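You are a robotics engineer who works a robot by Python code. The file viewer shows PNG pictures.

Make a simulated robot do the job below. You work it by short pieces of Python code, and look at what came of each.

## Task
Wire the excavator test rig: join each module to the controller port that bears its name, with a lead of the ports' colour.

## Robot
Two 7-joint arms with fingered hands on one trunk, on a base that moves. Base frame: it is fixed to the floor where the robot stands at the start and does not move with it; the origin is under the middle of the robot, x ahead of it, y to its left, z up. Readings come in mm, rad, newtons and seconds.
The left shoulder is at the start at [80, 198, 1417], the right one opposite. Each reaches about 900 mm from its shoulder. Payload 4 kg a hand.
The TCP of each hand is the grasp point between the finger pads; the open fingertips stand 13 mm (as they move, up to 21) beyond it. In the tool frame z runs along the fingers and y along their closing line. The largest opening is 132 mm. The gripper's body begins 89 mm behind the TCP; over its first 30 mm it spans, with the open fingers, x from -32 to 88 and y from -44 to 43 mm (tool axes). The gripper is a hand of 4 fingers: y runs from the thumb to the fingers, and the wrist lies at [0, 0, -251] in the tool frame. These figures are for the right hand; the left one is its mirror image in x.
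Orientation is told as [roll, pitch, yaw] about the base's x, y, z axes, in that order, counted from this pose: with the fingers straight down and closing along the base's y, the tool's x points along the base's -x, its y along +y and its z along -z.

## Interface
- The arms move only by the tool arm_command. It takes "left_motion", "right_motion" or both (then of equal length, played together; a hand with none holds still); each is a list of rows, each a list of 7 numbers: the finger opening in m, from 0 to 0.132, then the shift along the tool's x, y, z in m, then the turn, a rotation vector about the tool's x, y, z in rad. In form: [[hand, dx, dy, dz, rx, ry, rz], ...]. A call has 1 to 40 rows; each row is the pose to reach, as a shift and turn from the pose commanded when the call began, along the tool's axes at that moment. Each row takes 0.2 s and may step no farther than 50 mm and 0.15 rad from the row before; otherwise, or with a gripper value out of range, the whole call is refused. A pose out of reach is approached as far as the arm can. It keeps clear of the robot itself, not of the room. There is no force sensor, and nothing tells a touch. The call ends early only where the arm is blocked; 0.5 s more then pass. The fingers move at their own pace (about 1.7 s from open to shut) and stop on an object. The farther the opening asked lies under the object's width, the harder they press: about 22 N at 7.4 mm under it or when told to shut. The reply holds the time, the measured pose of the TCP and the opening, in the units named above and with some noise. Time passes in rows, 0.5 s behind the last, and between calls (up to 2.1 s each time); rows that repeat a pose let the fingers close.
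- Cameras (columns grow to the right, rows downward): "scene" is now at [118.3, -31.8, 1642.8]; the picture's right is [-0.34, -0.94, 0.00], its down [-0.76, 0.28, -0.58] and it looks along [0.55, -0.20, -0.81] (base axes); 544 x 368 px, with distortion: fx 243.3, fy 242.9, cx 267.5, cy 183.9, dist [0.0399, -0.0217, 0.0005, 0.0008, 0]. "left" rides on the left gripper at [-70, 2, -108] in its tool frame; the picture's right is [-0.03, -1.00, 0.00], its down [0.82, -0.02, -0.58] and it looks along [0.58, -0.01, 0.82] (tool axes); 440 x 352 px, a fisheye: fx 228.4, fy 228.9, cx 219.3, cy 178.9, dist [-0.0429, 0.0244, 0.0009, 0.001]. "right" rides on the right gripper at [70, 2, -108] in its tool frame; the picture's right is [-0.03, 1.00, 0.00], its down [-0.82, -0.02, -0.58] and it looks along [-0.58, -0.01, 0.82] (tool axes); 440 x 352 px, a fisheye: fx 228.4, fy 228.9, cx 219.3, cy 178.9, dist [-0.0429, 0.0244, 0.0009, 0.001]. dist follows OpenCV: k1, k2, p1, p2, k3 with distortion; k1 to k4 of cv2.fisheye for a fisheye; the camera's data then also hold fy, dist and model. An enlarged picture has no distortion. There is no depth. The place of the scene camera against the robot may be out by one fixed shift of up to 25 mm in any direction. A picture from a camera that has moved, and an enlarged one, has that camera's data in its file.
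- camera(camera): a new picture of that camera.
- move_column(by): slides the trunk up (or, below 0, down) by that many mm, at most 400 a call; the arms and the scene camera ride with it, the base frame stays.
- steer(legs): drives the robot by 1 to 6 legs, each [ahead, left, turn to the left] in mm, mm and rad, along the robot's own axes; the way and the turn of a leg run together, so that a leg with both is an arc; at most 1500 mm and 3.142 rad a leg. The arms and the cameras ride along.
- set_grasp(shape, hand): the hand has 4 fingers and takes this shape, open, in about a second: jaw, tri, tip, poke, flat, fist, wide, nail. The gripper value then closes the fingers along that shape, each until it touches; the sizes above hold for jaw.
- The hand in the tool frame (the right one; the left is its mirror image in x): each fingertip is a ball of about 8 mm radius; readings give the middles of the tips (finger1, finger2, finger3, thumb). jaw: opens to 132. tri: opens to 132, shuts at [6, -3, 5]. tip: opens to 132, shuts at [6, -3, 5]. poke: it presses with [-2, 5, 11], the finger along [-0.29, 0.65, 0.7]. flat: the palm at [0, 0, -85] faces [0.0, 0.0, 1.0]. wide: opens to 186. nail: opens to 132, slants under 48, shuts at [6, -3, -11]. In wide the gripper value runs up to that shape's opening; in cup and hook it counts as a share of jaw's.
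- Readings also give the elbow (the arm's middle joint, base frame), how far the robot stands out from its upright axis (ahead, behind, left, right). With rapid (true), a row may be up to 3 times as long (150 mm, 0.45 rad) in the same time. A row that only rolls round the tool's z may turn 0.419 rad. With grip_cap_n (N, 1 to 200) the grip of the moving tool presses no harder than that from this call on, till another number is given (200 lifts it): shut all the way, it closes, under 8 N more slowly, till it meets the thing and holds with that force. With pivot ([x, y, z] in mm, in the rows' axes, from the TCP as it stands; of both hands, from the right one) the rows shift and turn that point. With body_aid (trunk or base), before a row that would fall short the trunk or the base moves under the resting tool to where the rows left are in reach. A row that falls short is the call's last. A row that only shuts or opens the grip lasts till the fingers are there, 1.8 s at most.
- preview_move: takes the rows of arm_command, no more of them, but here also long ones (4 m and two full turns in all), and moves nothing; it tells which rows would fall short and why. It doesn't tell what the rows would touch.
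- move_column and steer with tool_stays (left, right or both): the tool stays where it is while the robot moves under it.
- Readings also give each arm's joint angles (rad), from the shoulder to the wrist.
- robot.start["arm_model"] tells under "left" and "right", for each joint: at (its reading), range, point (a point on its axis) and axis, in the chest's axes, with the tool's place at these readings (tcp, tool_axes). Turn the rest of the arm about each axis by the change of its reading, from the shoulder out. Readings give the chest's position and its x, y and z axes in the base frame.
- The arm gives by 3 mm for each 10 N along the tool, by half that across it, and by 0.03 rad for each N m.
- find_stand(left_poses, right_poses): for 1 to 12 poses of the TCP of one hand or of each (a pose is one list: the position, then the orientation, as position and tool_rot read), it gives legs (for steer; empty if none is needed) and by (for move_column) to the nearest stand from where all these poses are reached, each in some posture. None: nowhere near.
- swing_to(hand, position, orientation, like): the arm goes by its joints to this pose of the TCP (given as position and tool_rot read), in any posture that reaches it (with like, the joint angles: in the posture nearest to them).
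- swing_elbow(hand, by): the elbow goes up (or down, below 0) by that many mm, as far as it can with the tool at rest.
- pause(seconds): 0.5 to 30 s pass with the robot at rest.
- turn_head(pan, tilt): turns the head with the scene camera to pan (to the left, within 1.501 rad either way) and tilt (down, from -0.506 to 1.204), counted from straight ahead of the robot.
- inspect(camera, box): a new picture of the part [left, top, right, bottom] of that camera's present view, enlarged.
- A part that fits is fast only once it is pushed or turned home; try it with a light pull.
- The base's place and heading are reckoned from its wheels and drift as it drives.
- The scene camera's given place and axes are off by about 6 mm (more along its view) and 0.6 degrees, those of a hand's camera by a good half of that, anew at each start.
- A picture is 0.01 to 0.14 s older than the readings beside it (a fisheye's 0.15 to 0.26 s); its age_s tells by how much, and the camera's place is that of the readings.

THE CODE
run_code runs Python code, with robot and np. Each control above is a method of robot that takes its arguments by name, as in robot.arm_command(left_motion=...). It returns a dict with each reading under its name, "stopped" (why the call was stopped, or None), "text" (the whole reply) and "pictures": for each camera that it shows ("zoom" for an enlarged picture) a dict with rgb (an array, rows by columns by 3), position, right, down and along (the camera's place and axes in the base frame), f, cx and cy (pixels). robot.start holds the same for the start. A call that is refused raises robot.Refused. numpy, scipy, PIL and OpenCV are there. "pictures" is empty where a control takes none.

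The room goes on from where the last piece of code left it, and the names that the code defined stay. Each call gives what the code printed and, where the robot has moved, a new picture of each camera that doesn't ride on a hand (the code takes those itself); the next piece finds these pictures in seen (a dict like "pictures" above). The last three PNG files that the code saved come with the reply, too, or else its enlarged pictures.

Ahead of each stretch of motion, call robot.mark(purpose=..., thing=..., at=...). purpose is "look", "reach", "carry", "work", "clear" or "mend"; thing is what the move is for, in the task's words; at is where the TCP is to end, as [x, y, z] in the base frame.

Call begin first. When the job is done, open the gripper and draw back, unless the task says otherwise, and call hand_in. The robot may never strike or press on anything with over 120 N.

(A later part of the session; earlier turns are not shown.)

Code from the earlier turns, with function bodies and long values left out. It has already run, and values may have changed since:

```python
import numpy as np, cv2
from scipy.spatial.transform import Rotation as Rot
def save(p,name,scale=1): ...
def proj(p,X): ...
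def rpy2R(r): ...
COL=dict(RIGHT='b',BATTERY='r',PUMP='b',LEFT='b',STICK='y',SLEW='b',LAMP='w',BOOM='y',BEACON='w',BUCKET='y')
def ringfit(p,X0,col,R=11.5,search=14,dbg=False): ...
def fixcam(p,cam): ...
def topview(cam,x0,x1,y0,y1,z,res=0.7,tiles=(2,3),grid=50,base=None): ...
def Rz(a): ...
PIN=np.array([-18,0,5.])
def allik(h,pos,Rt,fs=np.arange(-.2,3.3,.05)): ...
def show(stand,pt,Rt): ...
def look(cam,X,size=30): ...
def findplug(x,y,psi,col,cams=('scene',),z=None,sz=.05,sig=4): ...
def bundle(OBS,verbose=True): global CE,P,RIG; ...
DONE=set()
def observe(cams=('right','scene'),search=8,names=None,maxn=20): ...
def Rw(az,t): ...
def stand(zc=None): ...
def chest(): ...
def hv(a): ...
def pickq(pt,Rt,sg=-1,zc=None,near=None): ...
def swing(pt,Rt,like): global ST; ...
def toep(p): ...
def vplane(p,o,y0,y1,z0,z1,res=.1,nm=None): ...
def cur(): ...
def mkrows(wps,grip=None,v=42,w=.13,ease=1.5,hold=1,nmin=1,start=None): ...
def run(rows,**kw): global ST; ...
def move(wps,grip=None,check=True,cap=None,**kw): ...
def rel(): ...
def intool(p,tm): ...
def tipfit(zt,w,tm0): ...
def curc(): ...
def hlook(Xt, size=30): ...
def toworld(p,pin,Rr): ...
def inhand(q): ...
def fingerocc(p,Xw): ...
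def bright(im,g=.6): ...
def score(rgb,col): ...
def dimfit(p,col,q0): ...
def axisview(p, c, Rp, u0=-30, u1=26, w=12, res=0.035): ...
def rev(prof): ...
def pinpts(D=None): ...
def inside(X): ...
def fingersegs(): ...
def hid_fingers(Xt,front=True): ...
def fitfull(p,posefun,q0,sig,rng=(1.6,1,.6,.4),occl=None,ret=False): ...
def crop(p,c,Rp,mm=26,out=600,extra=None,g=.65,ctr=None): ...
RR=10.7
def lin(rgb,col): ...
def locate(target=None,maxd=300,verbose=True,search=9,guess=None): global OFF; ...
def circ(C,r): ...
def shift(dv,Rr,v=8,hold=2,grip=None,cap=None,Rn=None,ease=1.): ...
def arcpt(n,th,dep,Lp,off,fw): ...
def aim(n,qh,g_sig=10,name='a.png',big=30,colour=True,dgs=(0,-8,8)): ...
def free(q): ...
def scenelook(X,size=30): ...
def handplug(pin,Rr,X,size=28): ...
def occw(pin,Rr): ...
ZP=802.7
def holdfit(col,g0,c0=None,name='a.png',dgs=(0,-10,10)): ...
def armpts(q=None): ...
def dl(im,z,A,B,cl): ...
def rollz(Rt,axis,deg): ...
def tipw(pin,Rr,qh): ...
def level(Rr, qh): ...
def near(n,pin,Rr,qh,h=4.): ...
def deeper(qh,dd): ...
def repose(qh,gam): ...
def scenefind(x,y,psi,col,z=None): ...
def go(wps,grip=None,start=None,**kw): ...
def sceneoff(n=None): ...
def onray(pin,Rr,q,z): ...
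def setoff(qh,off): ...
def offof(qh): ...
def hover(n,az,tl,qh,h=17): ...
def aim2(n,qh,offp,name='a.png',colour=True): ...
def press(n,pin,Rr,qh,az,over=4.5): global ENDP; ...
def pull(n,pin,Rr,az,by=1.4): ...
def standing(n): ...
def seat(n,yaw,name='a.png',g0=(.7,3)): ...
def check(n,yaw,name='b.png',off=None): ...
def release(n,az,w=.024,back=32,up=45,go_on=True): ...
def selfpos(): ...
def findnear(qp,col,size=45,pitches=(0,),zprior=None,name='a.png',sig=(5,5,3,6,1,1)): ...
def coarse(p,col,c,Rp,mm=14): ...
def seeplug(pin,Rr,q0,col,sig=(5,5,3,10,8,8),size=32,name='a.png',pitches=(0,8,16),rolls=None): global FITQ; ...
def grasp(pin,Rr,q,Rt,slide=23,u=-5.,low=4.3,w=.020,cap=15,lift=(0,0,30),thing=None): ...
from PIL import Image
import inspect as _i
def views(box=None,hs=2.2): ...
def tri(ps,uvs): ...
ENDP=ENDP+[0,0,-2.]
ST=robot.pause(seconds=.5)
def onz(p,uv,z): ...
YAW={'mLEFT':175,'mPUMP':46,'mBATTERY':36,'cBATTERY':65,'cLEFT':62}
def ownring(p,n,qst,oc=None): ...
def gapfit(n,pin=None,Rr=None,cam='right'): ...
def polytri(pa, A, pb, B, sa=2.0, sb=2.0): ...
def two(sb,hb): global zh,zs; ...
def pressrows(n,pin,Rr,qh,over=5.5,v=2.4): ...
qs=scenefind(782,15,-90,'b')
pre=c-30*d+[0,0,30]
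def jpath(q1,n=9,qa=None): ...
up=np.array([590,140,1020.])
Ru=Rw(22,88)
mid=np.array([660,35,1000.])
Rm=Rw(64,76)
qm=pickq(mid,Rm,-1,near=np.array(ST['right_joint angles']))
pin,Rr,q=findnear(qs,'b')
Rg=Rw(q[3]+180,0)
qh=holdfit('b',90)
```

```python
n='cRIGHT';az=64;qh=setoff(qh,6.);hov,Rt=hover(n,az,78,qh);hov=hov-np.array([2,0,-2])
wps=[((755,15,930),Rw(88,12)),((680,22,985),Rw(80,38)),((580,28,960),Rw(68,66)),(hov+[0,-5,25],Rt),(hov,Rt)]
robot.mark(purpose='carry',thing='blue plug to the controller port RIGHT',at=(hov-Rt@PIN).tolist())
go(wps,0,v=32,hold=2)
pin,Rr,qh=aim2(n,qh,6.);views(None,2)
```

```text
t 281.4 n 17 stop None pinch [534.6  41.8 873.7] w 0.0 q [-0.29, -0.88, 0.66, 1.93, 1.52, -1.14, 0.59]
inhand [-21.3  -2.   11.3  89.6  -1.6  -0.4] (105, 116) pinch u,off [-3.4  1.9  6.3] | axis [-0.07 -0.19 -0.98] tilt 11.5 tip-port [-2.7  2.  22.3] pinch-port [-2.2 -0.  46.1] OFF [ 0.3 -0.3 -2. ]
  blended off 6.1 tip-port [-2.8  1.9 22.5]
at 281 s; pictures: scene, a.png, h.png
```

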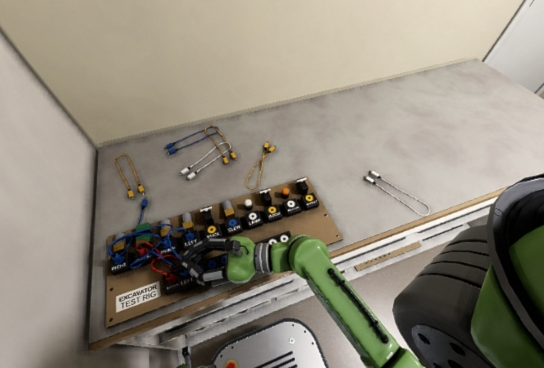

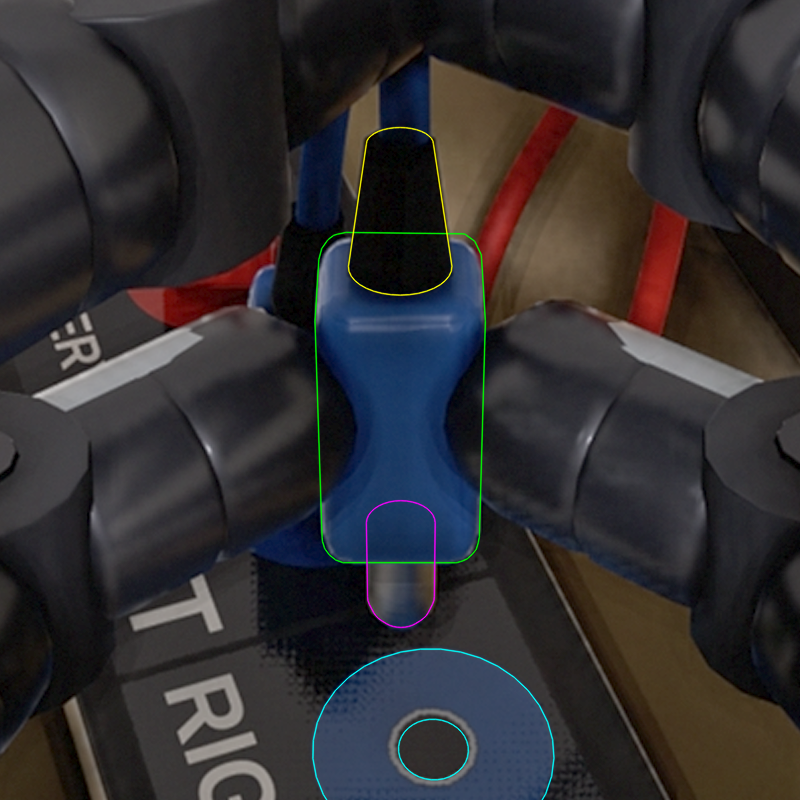

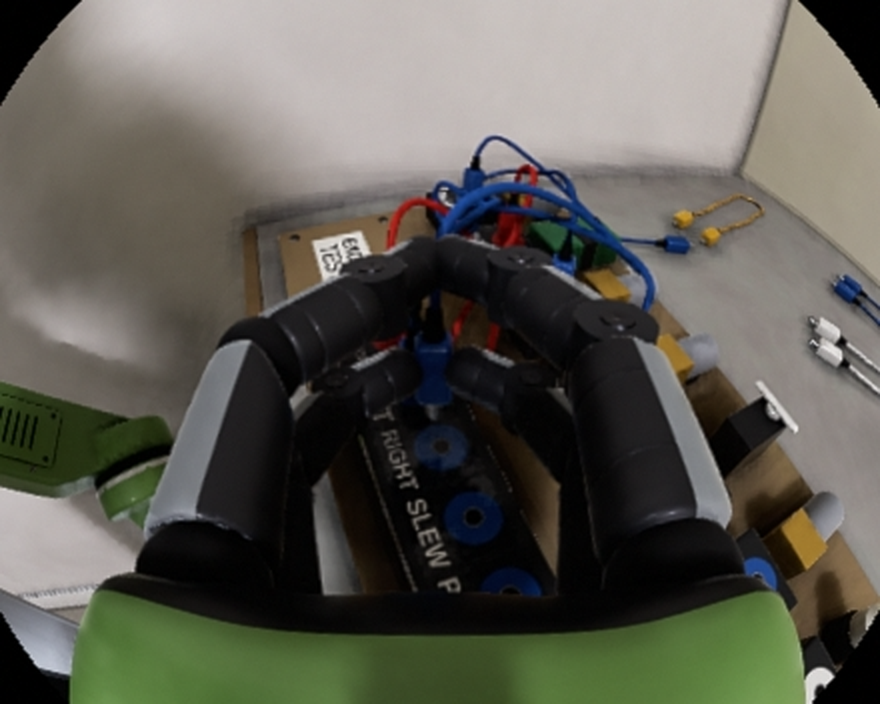

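```python
def pressrows(n,pin,Rr,qh,over=5.5,v=2.4):
    tip,u=tipw(pin,Rr,qh);r=pin-tip;rv=np.cross(u,[0,0,-1.]);th=np.arcsin(np.linalg.norm(rv));rv*=th/np.linalg.norm(rv);e=tip-P[n];ex=np.radians(1.)/th
    def at(s,dep):return P[n]+[0,0,-dep]+Rot.from_rotvec(rv*s).apply(r)
    wps=[]
    if np.hypot(*e[:2])>1.5:wps+=[(at(0,-max(3.3,min(e[2],4.5))),Rr)]
    wps+=[(at(0,-1.8 if e[2]>2.5 else -e[2]+.3),Rr),(at(0,.3),Rr),(at(.5,1.2),Rr),(at(1+ex,2.4),Rr),(at(1,6.6+over),Rr)]
    return mkrows(wps,v=v,hold=2,start=(pin,Rr),ease=0),wps[-1][0],th
near(n,pin,Rr,qh)
pin,Rr,qh=aim2(n,qh,6.1,colour=False)
```

```text
t 282.9 n 7 stop None pinch [539.5  37.3 854.8] w 0.0 q [-0.26, -0.84, 0.63, 1.88, 1.57, -1.17, 0.55]
inhand [-20.8  -2.   10.6  89.4  -1.8  -0.8] (101, 115) pinch u,off [-2.9  1.8  5.6] | axis [-0.09 -0.17 -0.98] tilt 11.3 tip-port [ 1.3 -1.3  3.9] pinch-port [ 2.7 -3.2 27. ] OFF [ 2.6  0.8 -1. ]
  blended off 5.9 tip-port [ 1.4 -1.1  3.6]
at 283 s; pictures: scene, a.png
```

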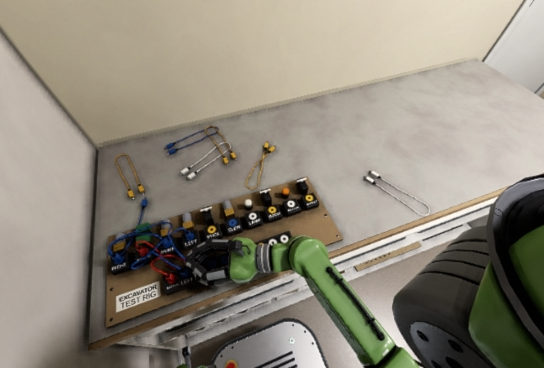

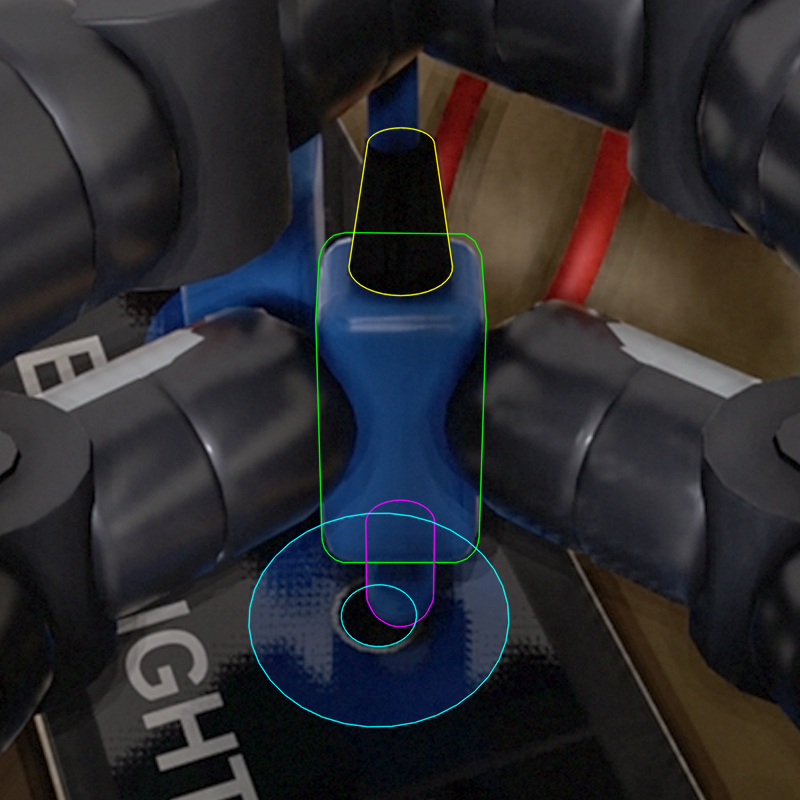

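```python
def presspull(n,pin,Rr,qh,az,over=5.5,by=2.6,what=None):
    robot.mark(purpose='work',thing=what,at=(P[n]+[0,0,17]-5*hv(az)-Rr@PIN).tolist())
    g,pin,Rr=press(n,pin,Rr,qh,az,over=over);short=pin[2]-ENDP[2];YAW[n]=az
    a0=np.asarray(Image.open('a.png'))
    if g<1.6 and abs(short-over)<2.2:
        g2=pull(n,pin,Rr,az,by=by);save(np.hstack([a0,np.asarray(Image.open('b.png'))]),'b.png');import os;os.remove('a.png');return g2,pin,Rr
    print('NOT PULLED');return None,pin,Rr
g,pin,Rr=presspull(n,pin,Rr,qh,az,what='blue plug into the controller port RIGHT')
```

```text
t 285.3 n 11 stop None pinch [536.2  34.4 845.9] w 0.0 q [-0.24, -0.84, 0.61, 1.86, 1.61, -1.17, 0.5]
seat gap 1.13 [63.9 -2.4  2.5] (81, 105) pinch-port [ 0.2 -6.1 16.8]
short of command [1.1 0.1 6.2] [[18.0, 3.7, 6.1], [-18.0, 8.0, 5.0], [-18.5, -13.4, 4.6], [18.1, -4.2, 6.2]]
t 286.6 n 6 stop None pinch [535.6  36.1 848.1] w 0.0 q [-0.25, -0.84, 0.62, 1.87, 1.59, -1.17, 0.52]
seat gap 1.34 [62.3 -4.5  2.3] (82, 104) pinch-port [-0.2 -5.4 18.2]
pull mm 1.2 hand rose 1.4
at 287 s; pictures: scene, b.png
```

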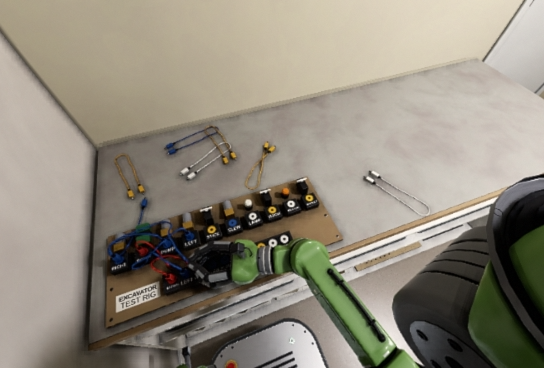

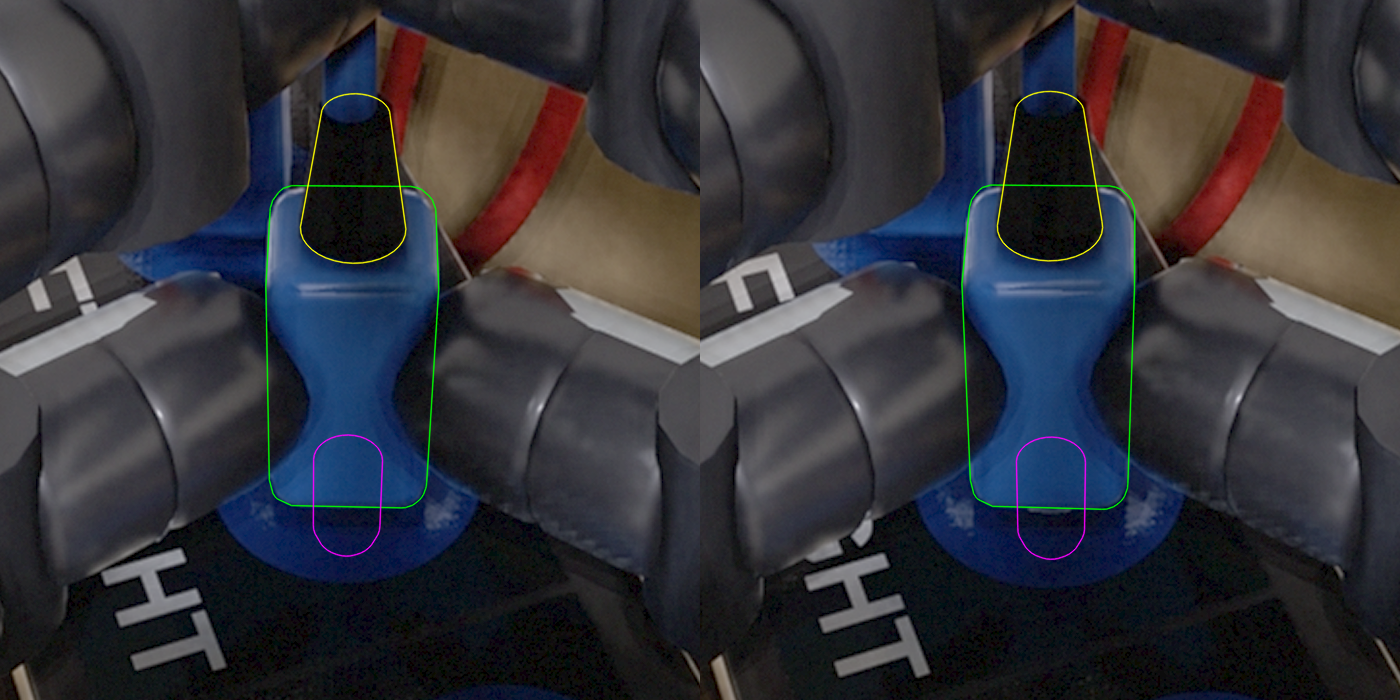

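```python
robot.mark(purpose='work',thing='light pull on the plug in the controller port RIGHT',at=(P[n]+[0,0,16]-Rr@PIN).tolist())
run([[.019,0,0,0,0,0,0]]*2);pin,Rr=locate(n);i0=gapfit(n,pin,Rr);print((pin-P[n]).round(1))
c,Rp=inhand(qh);tg=P[n]+[0,0,16.5]+0.3*hv(az)+Rr[:,1]*1.5
rows=mkrows([(tg,Rr)],grip=.019,v=4,hold=1,start=(pin,Rr),ease=0);rows+=[[0.]+rows[-1][1:]]*2;run(rows,grip_cap_n=15)
pin,Rr=locate(n);i1=gapfit(n,pin,Rr);print((pin-P[n]).round(1),ST['right_fingertips']);save(np.hstack([i0,i1]),'a.png')
```

```text
t 287.8 n 2 stop None pinch [535.6  36.6 848.5] w 19.2 q [-0.25, -0.84, 0.62, 1.87, 1.59, -1.17, 0.52]
loc off [ 2.6  1.7 -1.3] rot [-0.02  0.04 -0.09] inl 250/279 {'mSTICK': 13, 'mSLEW': 72, 'cRIGHT': 58, 'cSLEW': 72, 'cPUMP': 64}
cRIGHT right gap 1.17 [64.2 -2.5  2.7] (123, 145) ring pts 90 elev 52 dist 160
[ 0.1 -4.9 19. ]
t 290.0 n 5 stop None pinch [538.1  39.5 845.2] w 0.1 q [-0.28, -0.83, 0.61, 1.86, 1.58, -1.14, 0.52]
loc off [ 2.   1.2 -1.8] rot [-0.08  0.08  0.03] inl 195/198 {'mSTICK': 46, 'mSLEW': 72, 'cRIGHT': 30, 'cSLEW': 50}
cRIGHT right gap 2.50 [64.   1.4  1.1] (60, 98) ring pts 51 elev 53 dist 155
[ 1.1 -0.7 16. ] [[17.7, 7.2, 6.1], [-17.9, 9.0, 4.3], [-17.9, -11.9, 5.3], [17.9, -4.8, 5.3]]
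at 290 s; pictures: scene, a.png
```

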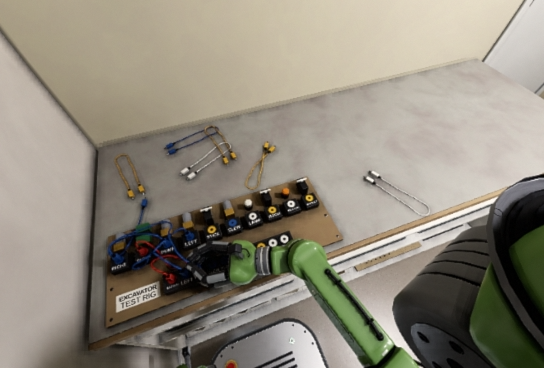

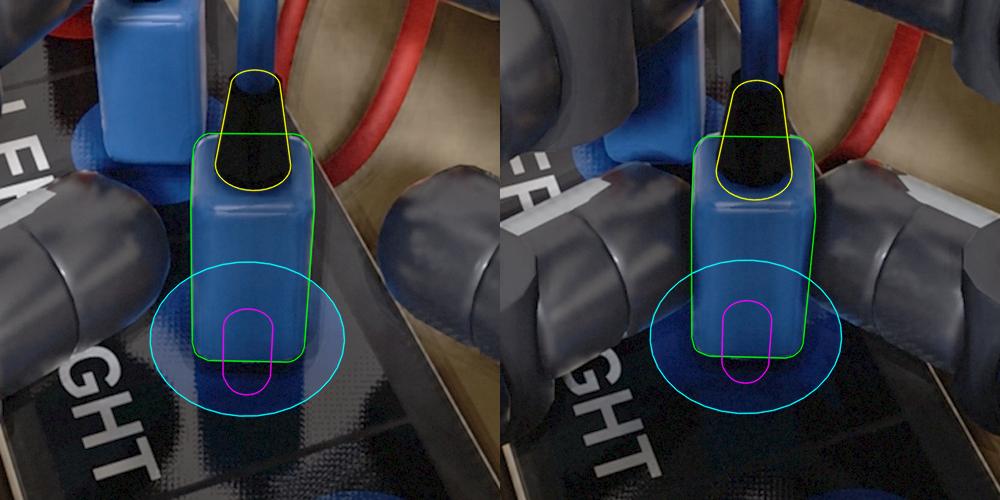

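```python
st=standing(n)([1.15,64.2,-2.5,2.7]);p_a=pin.copy();i0=crop(handplug(pin,Rr,P[n]+[0,0,13],28),*st,out=700,g=.5,extra=[circ(P[n],RR)])
shift([0,0,2.2],Rr,v=2.2,ease=0);pin,Rr=locate(n);print('hand rose',(pin-p_a).round(2),ST['right_fingertips'])
i1=crop(handplug(pin,Rr,P[n]+[0,0,13],28),*st,out=700,g=.5,extra=[circ(P[n],RR)]);save(np.hstack([i0,i1]),'a.png')
```

```text
t 290.9 n 4 stop None pinch [538.3  39.2 845.6] w 0.1 q [-0.27, -0.84, 0.61, 1.87, 1.58, -1.14, 0.52]
loc off [ 1.9  1.2 -2.8] rot [-0.13  0.04 -0.02] inl 230/245 {'mSTICK': 47, 'mSLEW': 72, 'cRIGHT': 22, 'cSLEW': 60, 'cPUMP': 44}
hand rose [ 0.31 -0.09  0.19] [[17.7, 7.2, 6.1], [-17.9, 9.0, 4.3], [-17.9, -11.9, 5.3], [19.5, -5.0, 4.8]]
at 291 s; pictures: scene, a.png
```

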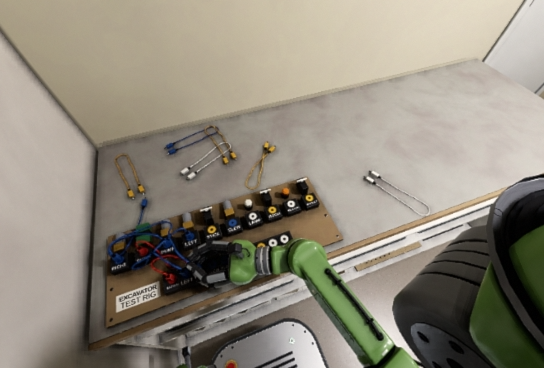

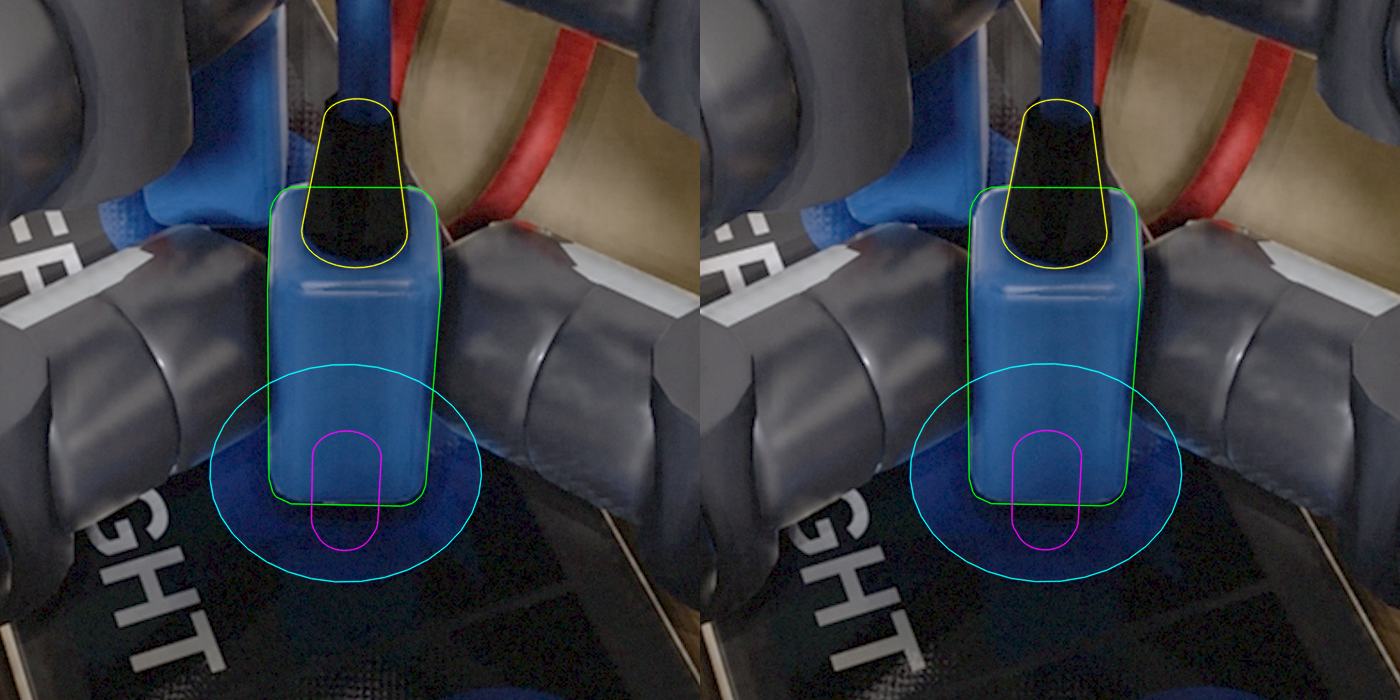

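```python
DONE.add(n);p,Rc_=cur();zt=Rc_[:,2];e=p-zt*42+[0,0,40]
robot.mark(purpose='clear',thing='plug in the controller port RIGHT',at=(e-Rc_@PIN).tolist())
rows=[[.021,0,0,0,0,0,0]]*2+mkrows([(p-zt*25+[0,0,5],Rc_),(e,Rc_)],grip=.021,v=26,hold=0,ease=1);run(rows)
topview('scene',500,1080,-380,290,ZP,0.5,(3,3))[0].save('t.png')
```

```text
t 293.2 n 6 stop None pinch [518.7   2.2 895.3] w 21.9 q [-0.06, -0.96, 0.7, 2.02, 1.68, -1.43, 0.67]
at 293 s; pictures: scene, t.png
```

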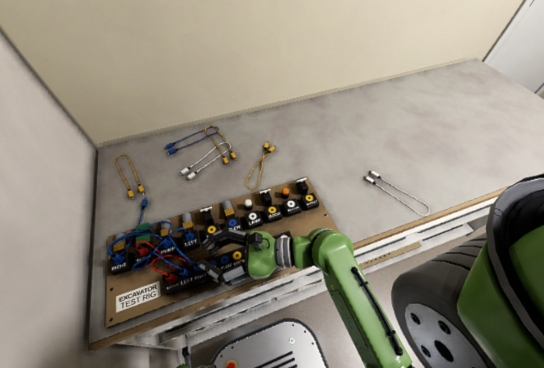

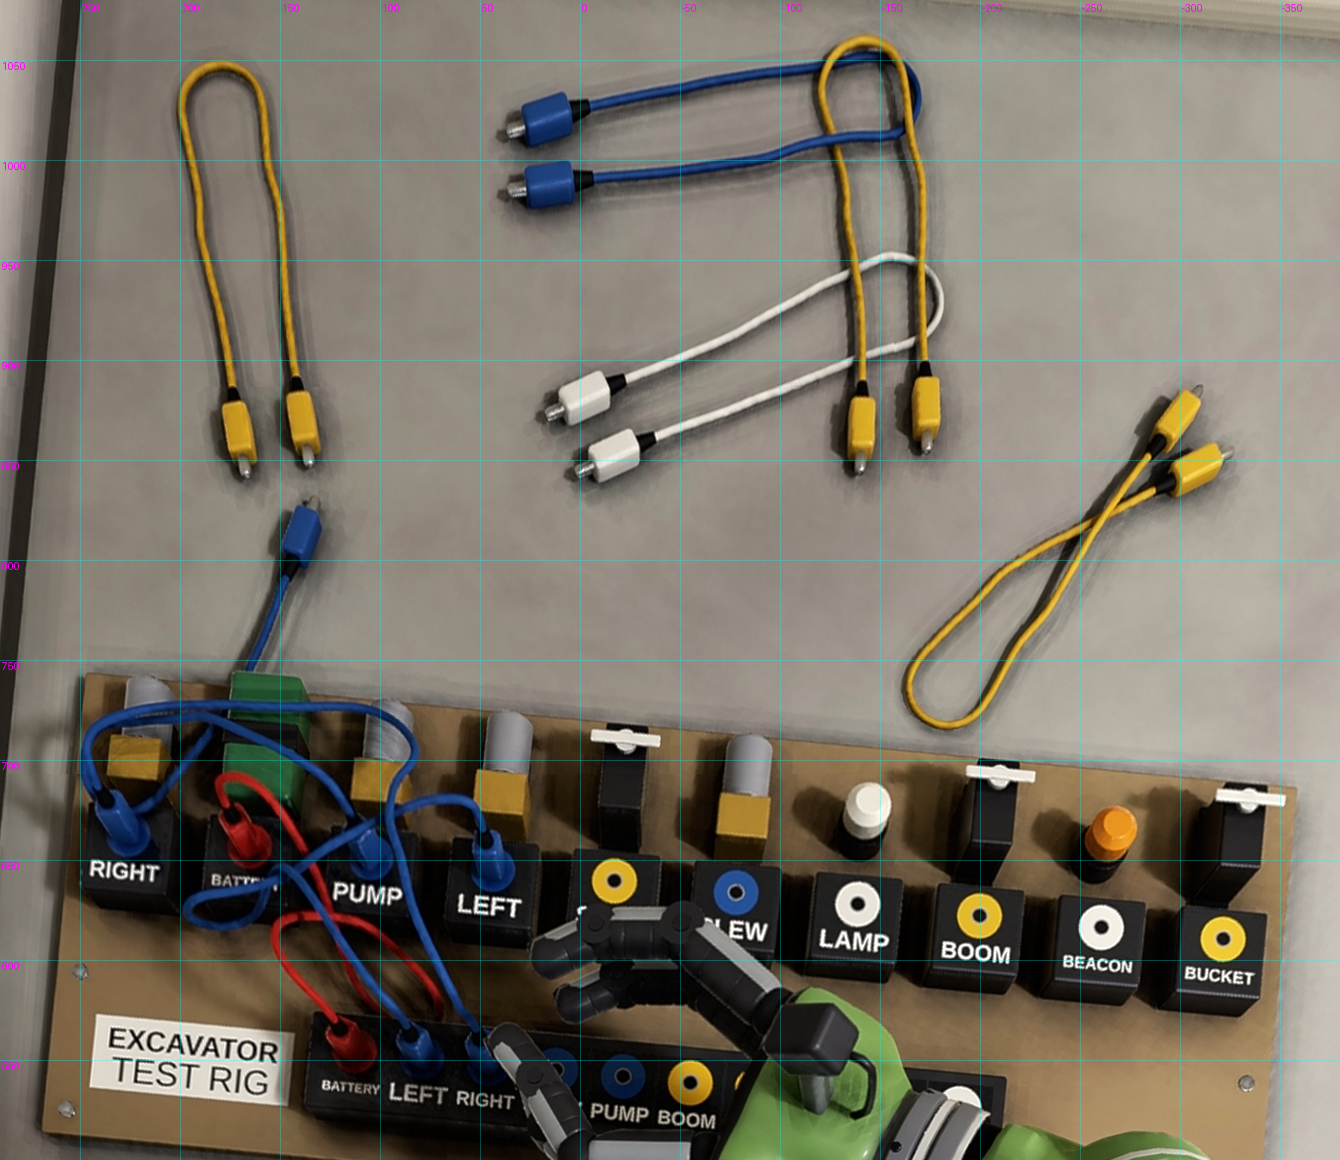

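```python
qs=scenefind(870,-298,-38,'y');qs2=scenefind(845,-308,-62,'y');c,Rp=free(qs);d=Rp[:,0];Rg=Rw(qs[3]+180,0);pre=c-30*d+[0,0,30]
for zc in(1230,1190):print(zc,show(stand(zc),pre,Rg),'|',show(stand(zc),c+[0,0,2],Rg))
print(((qs2[:3]-c)@Rp).round(1))
p,Rc_=cur();wps=[((560,-50,935),Rw(75,66)),((720,-190,935),Rw(115,28)),(pre+[0,0,25],Rg),(pre,Rg)]
rows=mkrows(wps,.020,v=42,hold=2);print(len(rows),robot.preview_move(right_motion=rows)['text'][:200])
p1=look('scene',np.array([845,-290,803.]),50);save(crop(p1,c,Rp,mm=55,out=800,ctr=np.array([845,-290,803.])),'a.png')
```

```text
scene plug [ 868.9 -297.   802.7  -37.     0.3   -0.8] (131, 149)
scene plug [ 844.8 -306.6  802.7  -64.    -1.     0.6] (136, 154)
1230  0.54 [-0.0, 0.8, 0.2, 0.8, 2.3, 2.3, 1.3]         0.60 [-0.0, 0.8, 0.2, 0.8, 0.8, -2.3, -0.2]       |  0.36 [0.0, 1.0, 0.0, 0.6, 2.5, 2.0, 1.5]          0.48 [0.0, 1.0, 0.0, 0.6, 0.6, -2.0, -0.4]       
1190  0.51 [-0.0, 0.7, 0.5, 0.7, 2.3, 2.4, 1.2]         0.51 [-0.0, 0.7, 0.5, 0.7, 0.9, -2.4, -0.1]       |  0.44 [0.0, 0.9, 0.2, 0.6, 2.4, 2.1, 1.4]          0.52 [0.0, 0.9, 0.2, 0.6, 0.7, -2.1, -0.3]       
[-13.5 -22.2  -0.4]
19 every row is in reach
right fingertips at the last pose, as now bent (base frame): [[829.0, -240.0, 833.0], [857.0, -263.0, 833.0], [836.0, -292.0, 833.0], [806.0, -270.0, 833.0]]
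at 293 s; pictures: scene, a.png
```

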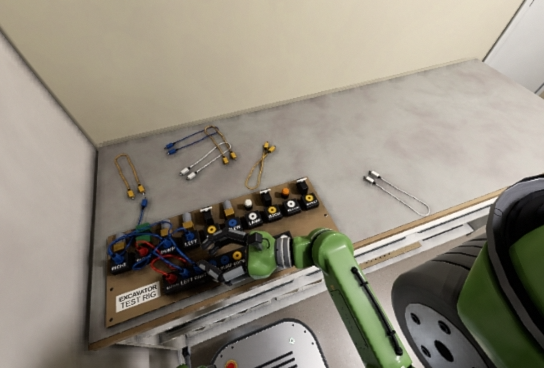

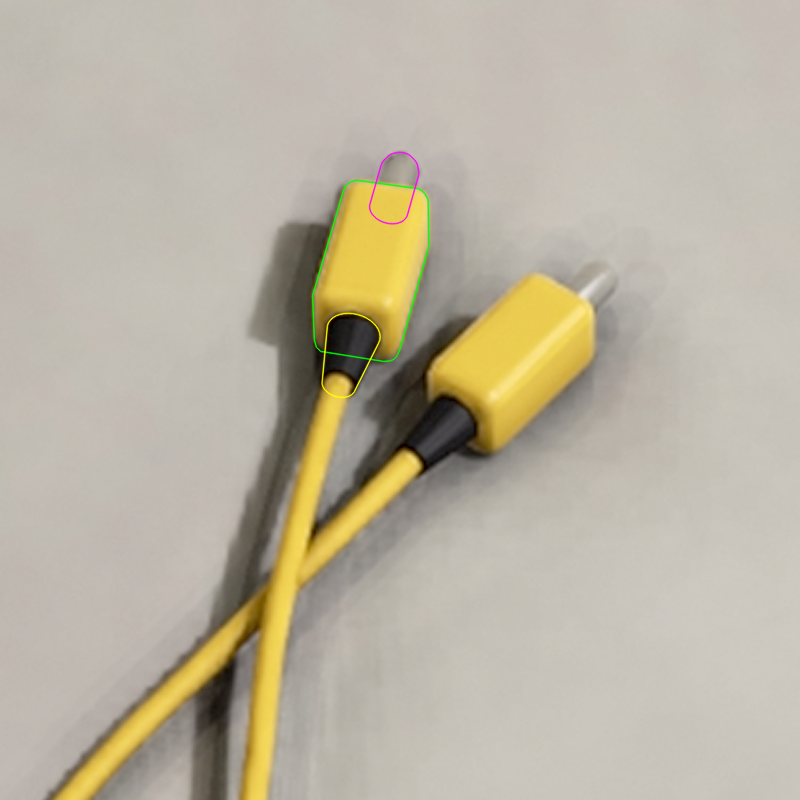

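```python
Rg=Rw(qs[3]+180,22);pre=c+20*d+[0,0,30]
wps=[((560,-50,935),Rw(75,66)),((730,-200,930),Rw(115,40)),(pre+[-8,6,25],Rg),(pre,Rg)]
robot.mark(purpose='reach',thing='yellow lead for STICK',at=(pre-Rg@PIN).tolist())
go(wps,.019,v=44,hold=2)
pin,Rr,q=findnear(qs,'y');print(q.round(1),pin.round(1));views(None,1.6)
```

```text
Traceback (most recent call last):
  File "code157", line 4, in <module>
    go(wps,.019,v=44,hold=2)
    ~~^^^^^^^^^^^^^^^^^^^^^^
  File "code75", line 9, in go
    if 'every row is in reach' not in t: raise RuntimeError(t)
                                         ^^^^^^^^^^^^^^^^^^^^^
RuntimeError: right hand would fall short: row 9, 10, 11, 13, 14, 15, 16, 17, 18 (row 9: joint 4, 6 at its end (1 is at the shoulder); short by 8.0 mm and 0.035 rad; no clear posture reaches the last pose from here; it does with the base 200.0 mm ahead and 0.0 to the left; with body_aid the robot looks for a place from which the rows are in reach)
right fingertips at the last pose, as now bent (base frame): [[871.0, -272.0, 846.0], [897.0, -293.0, 832.0], [876.0, -322.0, 832.0], [848.0, -302.0, 846.0]]
at 293 s; pictures: scene
```

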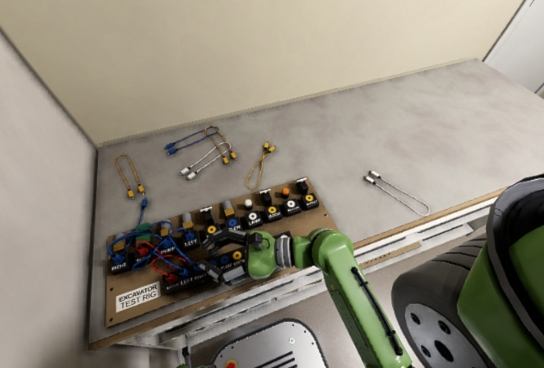

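```python
Rg=Rw(qs[3]+180,0);pre=c+48*d+[0,0,28]
c2=np.array([874,-173,803.]);R2=Rw(0,0)
for zc in(1190,1160,1130,1100):
    print(zc,show(stand(zc),pre,Rg)[50:],'|',show(stand(zc),pre-[0,0,24],Rg)[50:],'|',show(stand(zc),c+[0,0,60],Rg)[50:])
    print('   Y2',show(stand(zc),c2+[30,0,30],R2)[50:],'|',show(stand(zc),c2+[28,0,6],R2)[50:],'| mSTICK',show(stand(zc),P['mSTICK']+[0,0,17],Rw(70,78))[50:])
```

```text
1190  -                                                 |  -                                                 |  0.51 [0.0, 1.0, 0.2, 0.6, 0.9, -2.4, -0.2]       
   Y2  -                                                 |  -                                                 | mSTICK  0.78 [0.0, -0.3, 0.4, 1.8, 1.8, -1.7, 0.8]       
1160  -                                                 |  -                                                 |  0.42 [0.0, 1.0, 0.4, 0.5, 0.9, -2.4, -0.2]       
   Y2  -                                                 |  -                                                 | mSTICK  0.70 [0.0, -0.3, 0.4, 1.9, 1.8, -1.7, 1.0]       
1130  -                                                 |  -                                                 |  0.42 [0.0, 1.0, 0.5, 0.5, 0.9, -2.4, -0.1]       
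   Y2  -                                                 |  -                                                 | mSTICK  0.72 [0.0, -0.4, 0.7, 1.8, 1.8, -1.8, 1.0]       
1100  -                                                 |  -                                                 |  0.31 [0.0, 1.0, 0.5, 0.5, 1.0, -2.5, -0.0]       
   Y2  -                                                 |  -                                                 | mSTICK  0.73 [0.0, -0.4, 0.7, 1.8, 1.8, -1.8, 1.1]
at 293 s; pictures: none, as the robot has not moved
```

```python
print(ST['stands out'],ST['robot x, y, heading'],ST['left_position'],ST['left_elbow'],ST['right_elbow'],ST['head pan, tilt'])
zs=fixcam(robot.inspect(camera='scene',box=[110,235,400,368])['pictures']['zoom'],'scene');save(bright(cv2.resize(np.asarray(zs['rgb']),(1632,1113),interpolation=cv2.INTER_CUBIC),.8),'a.png')
am=robot.start['arm_model']['right']; print(np.round(am['point']).tolist())
```

```text
[369.0, 275.0, 275.0, 275.0] [188.0, -6.0, -0.102] [343.5, 174.5, 456.9] [139.4, 194.0, 936.8] [103.3, -206.9, 945.5] [-0.351, 0.946]
[[77.0, -197.0, 100.0], [78.0, -197.0, 0.0], [-28.0, -172.0, -128.0], [84.0, -199.0, -255.0], [186.0, -222.0, -247.0], [370.0, -266.0, -162.0], [370.0, -266.0, -232.0]]
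at 293 s; pictures: a.png
```

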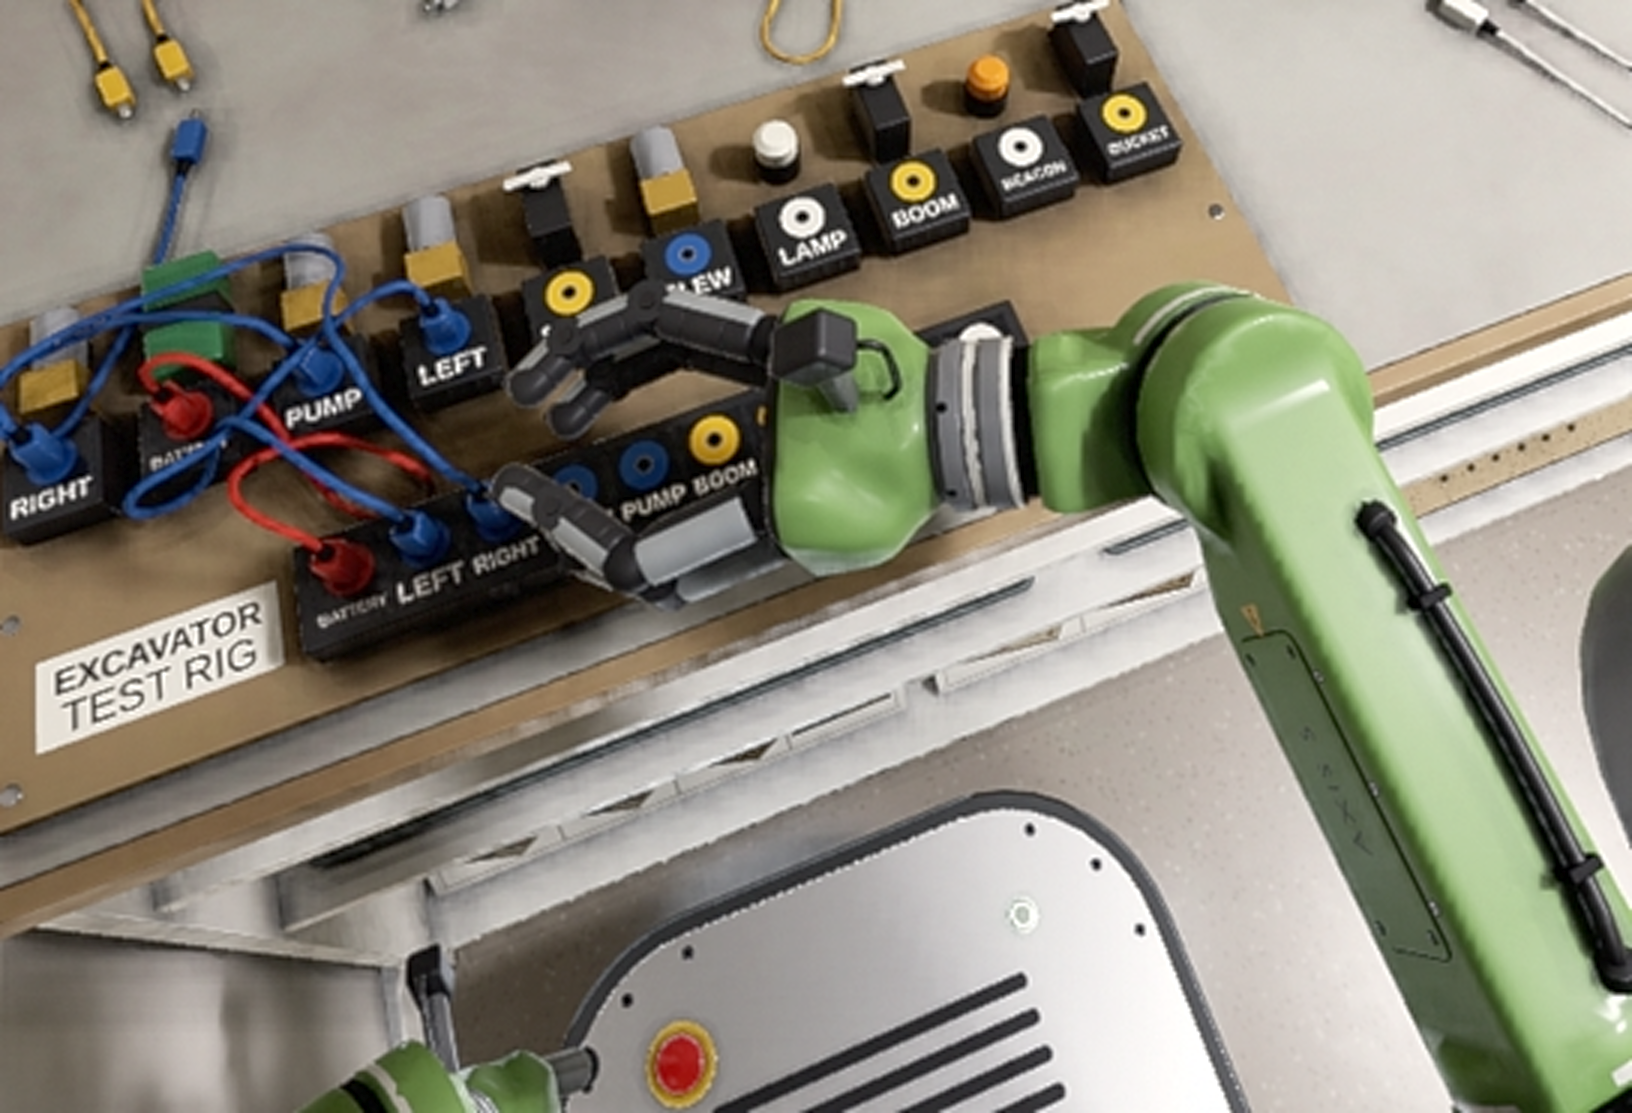

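```python
bx,by,th=ST['robot x, y, heading'];Rb=Rz(th);loc=lambda X:((X-[bx,by,0])@Rb).round()
edge=np.array([(690,905),(800,858),(930,808),(1000,791),(1060,798),(1130,850),(1170,910),(1250,1110),(620,950),(565,1040)])/3
for z_ in(100,150,200,250):print(z_,loc(onz(zs,edge,z_))[:,:2].tolist())
print('floor line',loc(onz(zs,np.array([(455,945),(800,800),(1200,635)])/3,0)))
for z_ in(60,100,140):print('lower rail',z_,loc(onz(zs,np.array([(440,895),(900,710),(1190,595)])/3,z_))[:,0])
print('table edge',loc(onz(zs,np.array([(0,925),(600,690),(1500,325)])/3,797)))
for z_ in(600,650,700):print('handle',z_,loc(onz(zs,np.array([(350,860),(700,715),(1030,583)])/3,z_))[:,0])
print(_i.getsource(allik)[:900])
```

```text
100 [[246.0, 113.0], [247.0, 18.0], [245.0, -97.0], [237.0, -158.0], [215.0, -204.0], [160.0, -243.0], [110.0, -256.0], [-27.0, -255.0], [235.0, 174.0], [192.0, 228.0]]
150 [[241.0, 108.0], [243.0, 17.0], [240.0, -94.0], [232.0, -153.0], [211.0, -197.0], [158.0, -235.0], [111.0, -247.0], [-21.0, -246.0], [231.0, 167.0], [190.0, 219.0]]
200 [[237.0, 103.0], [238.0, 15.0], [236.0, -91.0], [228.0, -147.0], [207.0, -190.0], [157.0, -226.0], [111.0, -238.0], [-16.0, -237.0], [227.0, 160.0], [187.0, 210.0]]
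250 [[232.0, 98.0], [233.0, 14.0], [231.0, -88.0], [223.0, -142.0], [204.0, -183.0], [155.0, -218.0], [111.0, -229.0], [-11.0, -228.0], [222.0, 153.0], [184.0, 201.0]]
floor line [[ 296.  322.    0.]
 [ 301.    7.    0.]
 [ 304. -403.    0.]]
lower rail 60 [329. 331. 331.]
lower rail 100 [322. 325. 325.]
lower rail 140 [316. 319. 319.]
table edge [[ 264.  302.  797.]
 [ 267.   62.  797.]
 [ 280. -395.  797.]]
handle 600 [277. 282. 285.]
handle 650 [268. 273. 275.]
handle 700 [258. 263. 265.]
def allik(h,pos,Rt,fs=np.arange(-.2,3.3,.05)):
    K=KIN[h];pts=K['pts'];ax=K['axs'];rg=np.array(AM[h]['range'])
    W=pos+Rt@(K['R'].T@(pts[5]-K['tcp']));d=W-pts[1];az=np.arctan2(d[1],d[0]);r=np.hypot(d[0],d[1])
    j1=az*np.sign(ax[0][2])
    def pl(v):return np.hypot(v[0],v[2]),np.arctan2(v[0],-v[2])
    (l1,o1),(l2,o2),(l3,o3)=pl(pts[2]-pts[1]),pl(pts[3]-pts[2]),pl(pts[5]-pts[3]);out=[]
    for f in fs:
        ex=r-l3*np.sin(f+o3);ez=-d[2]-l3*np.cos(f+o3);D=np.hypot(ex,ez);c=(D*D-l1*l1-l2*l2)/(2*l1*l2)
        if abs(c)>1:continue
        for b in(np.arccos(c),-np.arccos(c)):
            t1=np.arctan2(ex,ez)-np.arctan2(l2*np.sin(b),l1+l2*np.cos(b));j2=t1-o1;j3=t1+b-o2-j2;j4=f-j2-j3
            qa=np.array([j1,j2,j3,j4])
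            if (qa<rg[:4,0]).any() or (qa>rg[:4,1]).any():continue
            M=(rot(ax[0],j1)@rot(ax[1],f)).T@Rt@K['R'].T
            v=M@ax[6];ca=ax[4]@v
at 293 s; pictures: none, as the robot has not moved
```

```python
import types
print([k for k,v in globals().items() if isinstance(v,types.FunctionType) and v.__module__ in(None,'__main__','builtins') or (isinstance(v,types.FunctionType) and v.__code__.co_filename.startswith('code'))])
print(ST['left_tool_rot'],ST['left_fingertips'],ST['left_gripper_width'],ST['left_shape'])
hl=fixcam(robot.camera(camera='left')['pictures']['left'],'left') if False else robot.camera(camera='left')['pictures']['left'];print(hl['position'],hl['along'])
Rl=rpy2R(ST['left_tool_rot']) if 'rpy2R' in globals() else None;print(Rl)
def st2(dth,zc):
    c_=np.array(ST['chest position']);return(c_[0],c_[1],th+dth,zc)
for dth in(.3,.4):
  for zc in(1230,1180):
    s=st2(dth,zc);print(dth,zc)
    for nm,pt,R_ in[('Y3',pre-[0,0,24],Rg),('Y2',c2+[28,0,6],R2),('Y1',np.array([890,139,809.]),Rw(5,14)),('B1b',np.array([812,140,807.]),Rw(160,0)),('mSTICK',P['mSTICK']+[0,0,17],Rw(70,78)),('mBOOM',P['mBOOM']+[0,0,17],Rw(64,78)),('cSLEW',P['cSLEW']+[0,0,17],Rw(64,78)),('cSTICK',P['cSTICK']+[0,0,17],Rw(64,78)),('cBEACON',P['cBEACON']+[0,0,17],Rw(64,78))]:print('  ',nm.ljust(8),show(s,pt,R_)[50:])
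```

```text
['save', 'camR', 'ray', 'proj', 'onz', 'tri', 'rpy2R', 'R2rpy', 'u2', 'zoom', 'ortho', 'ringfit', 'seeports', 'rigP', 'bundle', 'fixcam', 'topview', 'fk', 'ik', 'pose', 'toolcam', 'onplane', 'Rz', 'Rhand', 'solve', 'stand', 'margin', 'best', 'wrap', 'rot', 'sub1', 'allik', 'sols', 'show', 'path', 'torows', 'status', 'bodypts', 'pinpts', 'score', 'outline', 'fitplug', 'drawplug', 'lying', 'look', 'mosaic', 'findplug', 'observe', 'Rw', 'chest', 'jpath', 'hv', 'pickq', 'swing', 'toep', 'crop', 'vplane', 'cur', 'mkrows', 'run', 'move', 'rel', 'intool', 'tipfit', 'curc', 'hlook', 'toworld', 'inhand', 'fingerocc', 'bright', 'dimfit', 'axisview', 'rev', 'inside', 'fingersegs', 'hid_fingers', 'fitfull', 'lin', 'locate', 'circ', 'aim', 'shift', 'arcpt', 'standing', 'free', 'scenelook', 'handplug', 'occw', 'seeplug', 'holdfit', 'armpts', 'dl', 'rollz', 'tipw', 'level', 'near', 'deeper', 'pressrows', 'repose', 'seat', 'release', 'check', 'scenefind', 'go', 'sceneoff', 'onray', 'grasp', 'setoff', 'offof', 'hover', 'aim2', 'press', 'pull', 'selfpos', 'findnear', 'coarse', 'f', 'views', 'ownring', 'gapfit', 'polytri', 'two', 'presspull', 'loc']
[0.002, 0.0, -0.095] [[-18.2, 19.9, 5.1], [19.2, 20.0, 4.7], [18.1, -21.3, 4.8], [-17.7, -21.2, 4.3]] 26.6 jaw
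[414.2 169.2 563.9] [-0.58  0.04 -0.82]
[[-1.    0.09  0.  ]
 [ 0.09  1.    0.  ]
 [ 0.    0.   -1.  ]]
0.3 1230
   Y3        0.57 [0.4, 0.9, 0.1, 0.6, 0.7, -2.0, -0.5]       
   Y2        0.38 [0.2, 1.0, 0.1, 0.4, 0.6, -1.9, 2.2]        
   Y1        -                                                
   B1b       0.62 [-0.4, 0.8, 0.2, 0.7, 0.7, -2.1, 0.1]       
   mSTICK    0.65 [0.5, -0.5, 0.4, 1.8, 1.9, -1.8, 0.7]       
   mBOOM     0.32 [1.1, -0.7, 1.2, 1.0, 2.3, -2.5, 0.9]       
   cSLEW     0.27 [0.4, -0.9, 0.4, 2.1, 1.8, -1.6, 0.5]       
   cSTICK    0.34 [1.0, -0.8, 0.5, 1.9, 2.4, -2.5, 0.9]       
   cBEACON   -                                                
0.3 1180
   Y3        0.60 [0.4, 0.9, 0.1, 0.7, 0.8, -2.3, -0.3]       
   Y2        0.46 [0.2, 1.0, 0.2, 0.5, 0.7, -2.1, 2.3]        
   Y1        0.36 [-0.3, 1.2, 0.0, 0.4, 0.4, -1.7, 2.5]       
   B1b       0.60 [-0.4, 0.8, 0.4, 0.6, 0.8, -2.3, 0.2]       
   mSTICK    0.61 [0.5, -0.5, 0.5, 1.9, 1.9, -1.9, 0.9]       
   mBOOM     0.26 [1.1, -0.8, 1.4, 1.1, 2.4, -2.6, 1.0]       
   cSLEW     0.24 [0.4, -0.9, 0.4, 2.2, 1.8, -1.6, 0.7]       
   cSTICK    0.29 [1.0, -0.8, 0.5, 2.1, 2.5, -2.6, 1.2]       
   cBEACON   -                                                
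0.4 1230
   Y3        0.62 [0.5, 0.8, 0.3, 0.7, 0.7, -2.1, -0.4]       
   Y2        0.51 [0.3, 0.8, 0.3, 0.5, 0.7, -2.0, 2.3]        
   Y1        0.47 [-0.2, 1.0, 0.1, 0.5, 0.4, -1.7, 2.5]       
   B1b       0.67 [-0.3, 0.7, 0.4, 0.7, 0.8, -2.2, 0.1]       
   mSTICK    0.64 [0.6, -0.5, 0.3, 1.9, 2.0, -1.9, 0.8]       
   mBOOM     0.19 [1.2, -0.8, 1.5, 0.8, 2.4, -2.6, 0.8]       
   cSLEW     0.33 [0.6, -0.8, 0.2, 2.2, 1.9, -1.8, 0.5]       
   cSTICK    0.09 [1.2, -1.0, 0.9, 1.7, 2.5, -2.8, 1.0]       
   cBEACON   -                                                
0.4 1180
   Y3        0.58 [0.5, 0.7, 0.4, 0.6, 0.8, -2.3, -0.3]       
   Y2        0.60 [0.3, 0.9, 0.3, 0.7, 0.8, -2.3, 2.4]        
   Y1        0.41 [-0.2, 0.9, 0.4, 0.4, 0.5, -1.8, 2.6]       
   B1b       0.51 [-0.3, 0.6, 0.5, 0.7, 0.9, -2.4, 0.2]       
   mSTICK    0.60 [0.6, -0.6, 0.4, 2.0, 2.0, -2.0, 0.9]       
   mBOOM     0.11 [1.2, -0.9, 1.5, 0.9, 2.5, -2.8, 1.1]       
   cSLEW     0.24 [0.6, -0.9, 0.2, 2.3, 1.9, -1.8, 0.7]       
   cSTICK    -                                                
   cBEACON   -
at 293 s; pictures: none, as the robot has not moved
```

```python
robot.mark(purpose='reach',thing='yellow lead for STICK',at=(pre-Rg@PIN).tolist())
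go([((560,-50,935),Rw(75,66)),((700,-175,935),Rw(112,32)),((800,-250,900),Rw(135,6))],.019,v=46,hold=0)
ST=robot.steer(legs=[[0,0,0.31]],tool_stays='right');print(ST['stopped'],ST['robot x, y, heading'],ST['chest position'],cur()[0]);print(ST['text'][:300])
ST=robot.pause(seconds=.5)
def rereg(search=12,apply=True):
    global P
    b=fixcam(robot.camera(camera='scene')['pictures']['scene'],'scene');A=[];B=[]
    for m in P:
        if m in DONE:continue
        uv=proj(b,P[m])[0]
        if not(10<uv[0]<534 and 10<uv[1]<358):continue
        X,r_,q_=ringfit(look('scene',P[m],32),P[m],COL[m[1:]],R=RR,search=search)
        if q_>.8 and abs(r_-RR)<.6:A.append(P[m]);B.append(X);print(m,(X-P[m]).round(1),round(r_,2),end='; ')
    A=np.array(A);B=np.array(B);ca,cb=A.mean(0),B.mean(0);a=(A-ca)[:,:2];b_=(B-cb)[:,:2];dth=np.arctan2((a[:,0]*b_[:,1]-a[:,1]*b_[:,0]).sum(),(a*b_).sum())
    T=lambda X:(np.asarray(X,float)-ca)@Rz(dth).T+cb
    print('\nturn %.4f shift'%dth,(cb-ca).round(1),'resid',np.abs(T(A)-B).max().round(2),'scale',np.sqrt((b_**2).sum()/(a**2).sum()).round(4))
    if apply:P={m:T(P[m]) for m in P}
    return T
T=rereg(apply=False)
```

```text
t 297.4 n 16 stop None pinch [ 799.5 -248.4  898.1] w 18.8 q [-0.02, 0.54, 0.92, 0.46, 1.2, -2.66, 0.28]
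None [191.1, -10.1, 0.211] [192.6, -8.8, 1213.3] [ 799.33 -250.12  900.01]
time_s: 300.4
left_position: [279.7, 211.0, 456.0]
left_tool_rot: [0.0, 0.001, 0.212]
left_gripper_width: 26.6
left_shape: jaw
left_fingertips: [[-18.2, 19.9, 5.1], [19.2, 20.0, 4.7], [18.1, -21.3, 4.8], [-17.7, -21.2, 4.3]]
left_joint angles: [-0.007, -0.855, 0.494, 1.223, 2.873, 1.007, -1.833]
lef
mSTICK [-4.   1.1  0. ] 10.67; mSLEW [-3.9  0.9  0. ] 10.65; mLAMP [-3.8  0.6  0. ] 10.7; mBOOM [-3.9  0.5  0. ] 10.7; cSLEW [-4.2  1.1  0. ] 10.63; cPUMP [-4.3  1.   0. ] 10.64; cBOOM [-4.2  0.8  0. ] 10.66; cSTICK [-4.3  0.9  0. ] 10.67; cBUCKET [-4.3  0.8  0. ] 10.68; cLAMP [-4.3  0.6  0. ] 10.69; cBEACON [-4.2  0.5  0. ] 10.68; 
turn 0.0004 shift [-4.1  0.8  0. ] resid 0.35 scale 1.0035
at 301 s; pictures: scene, 1509_zoom.png, 1511_zoom.png, 1513_zoom.png
```

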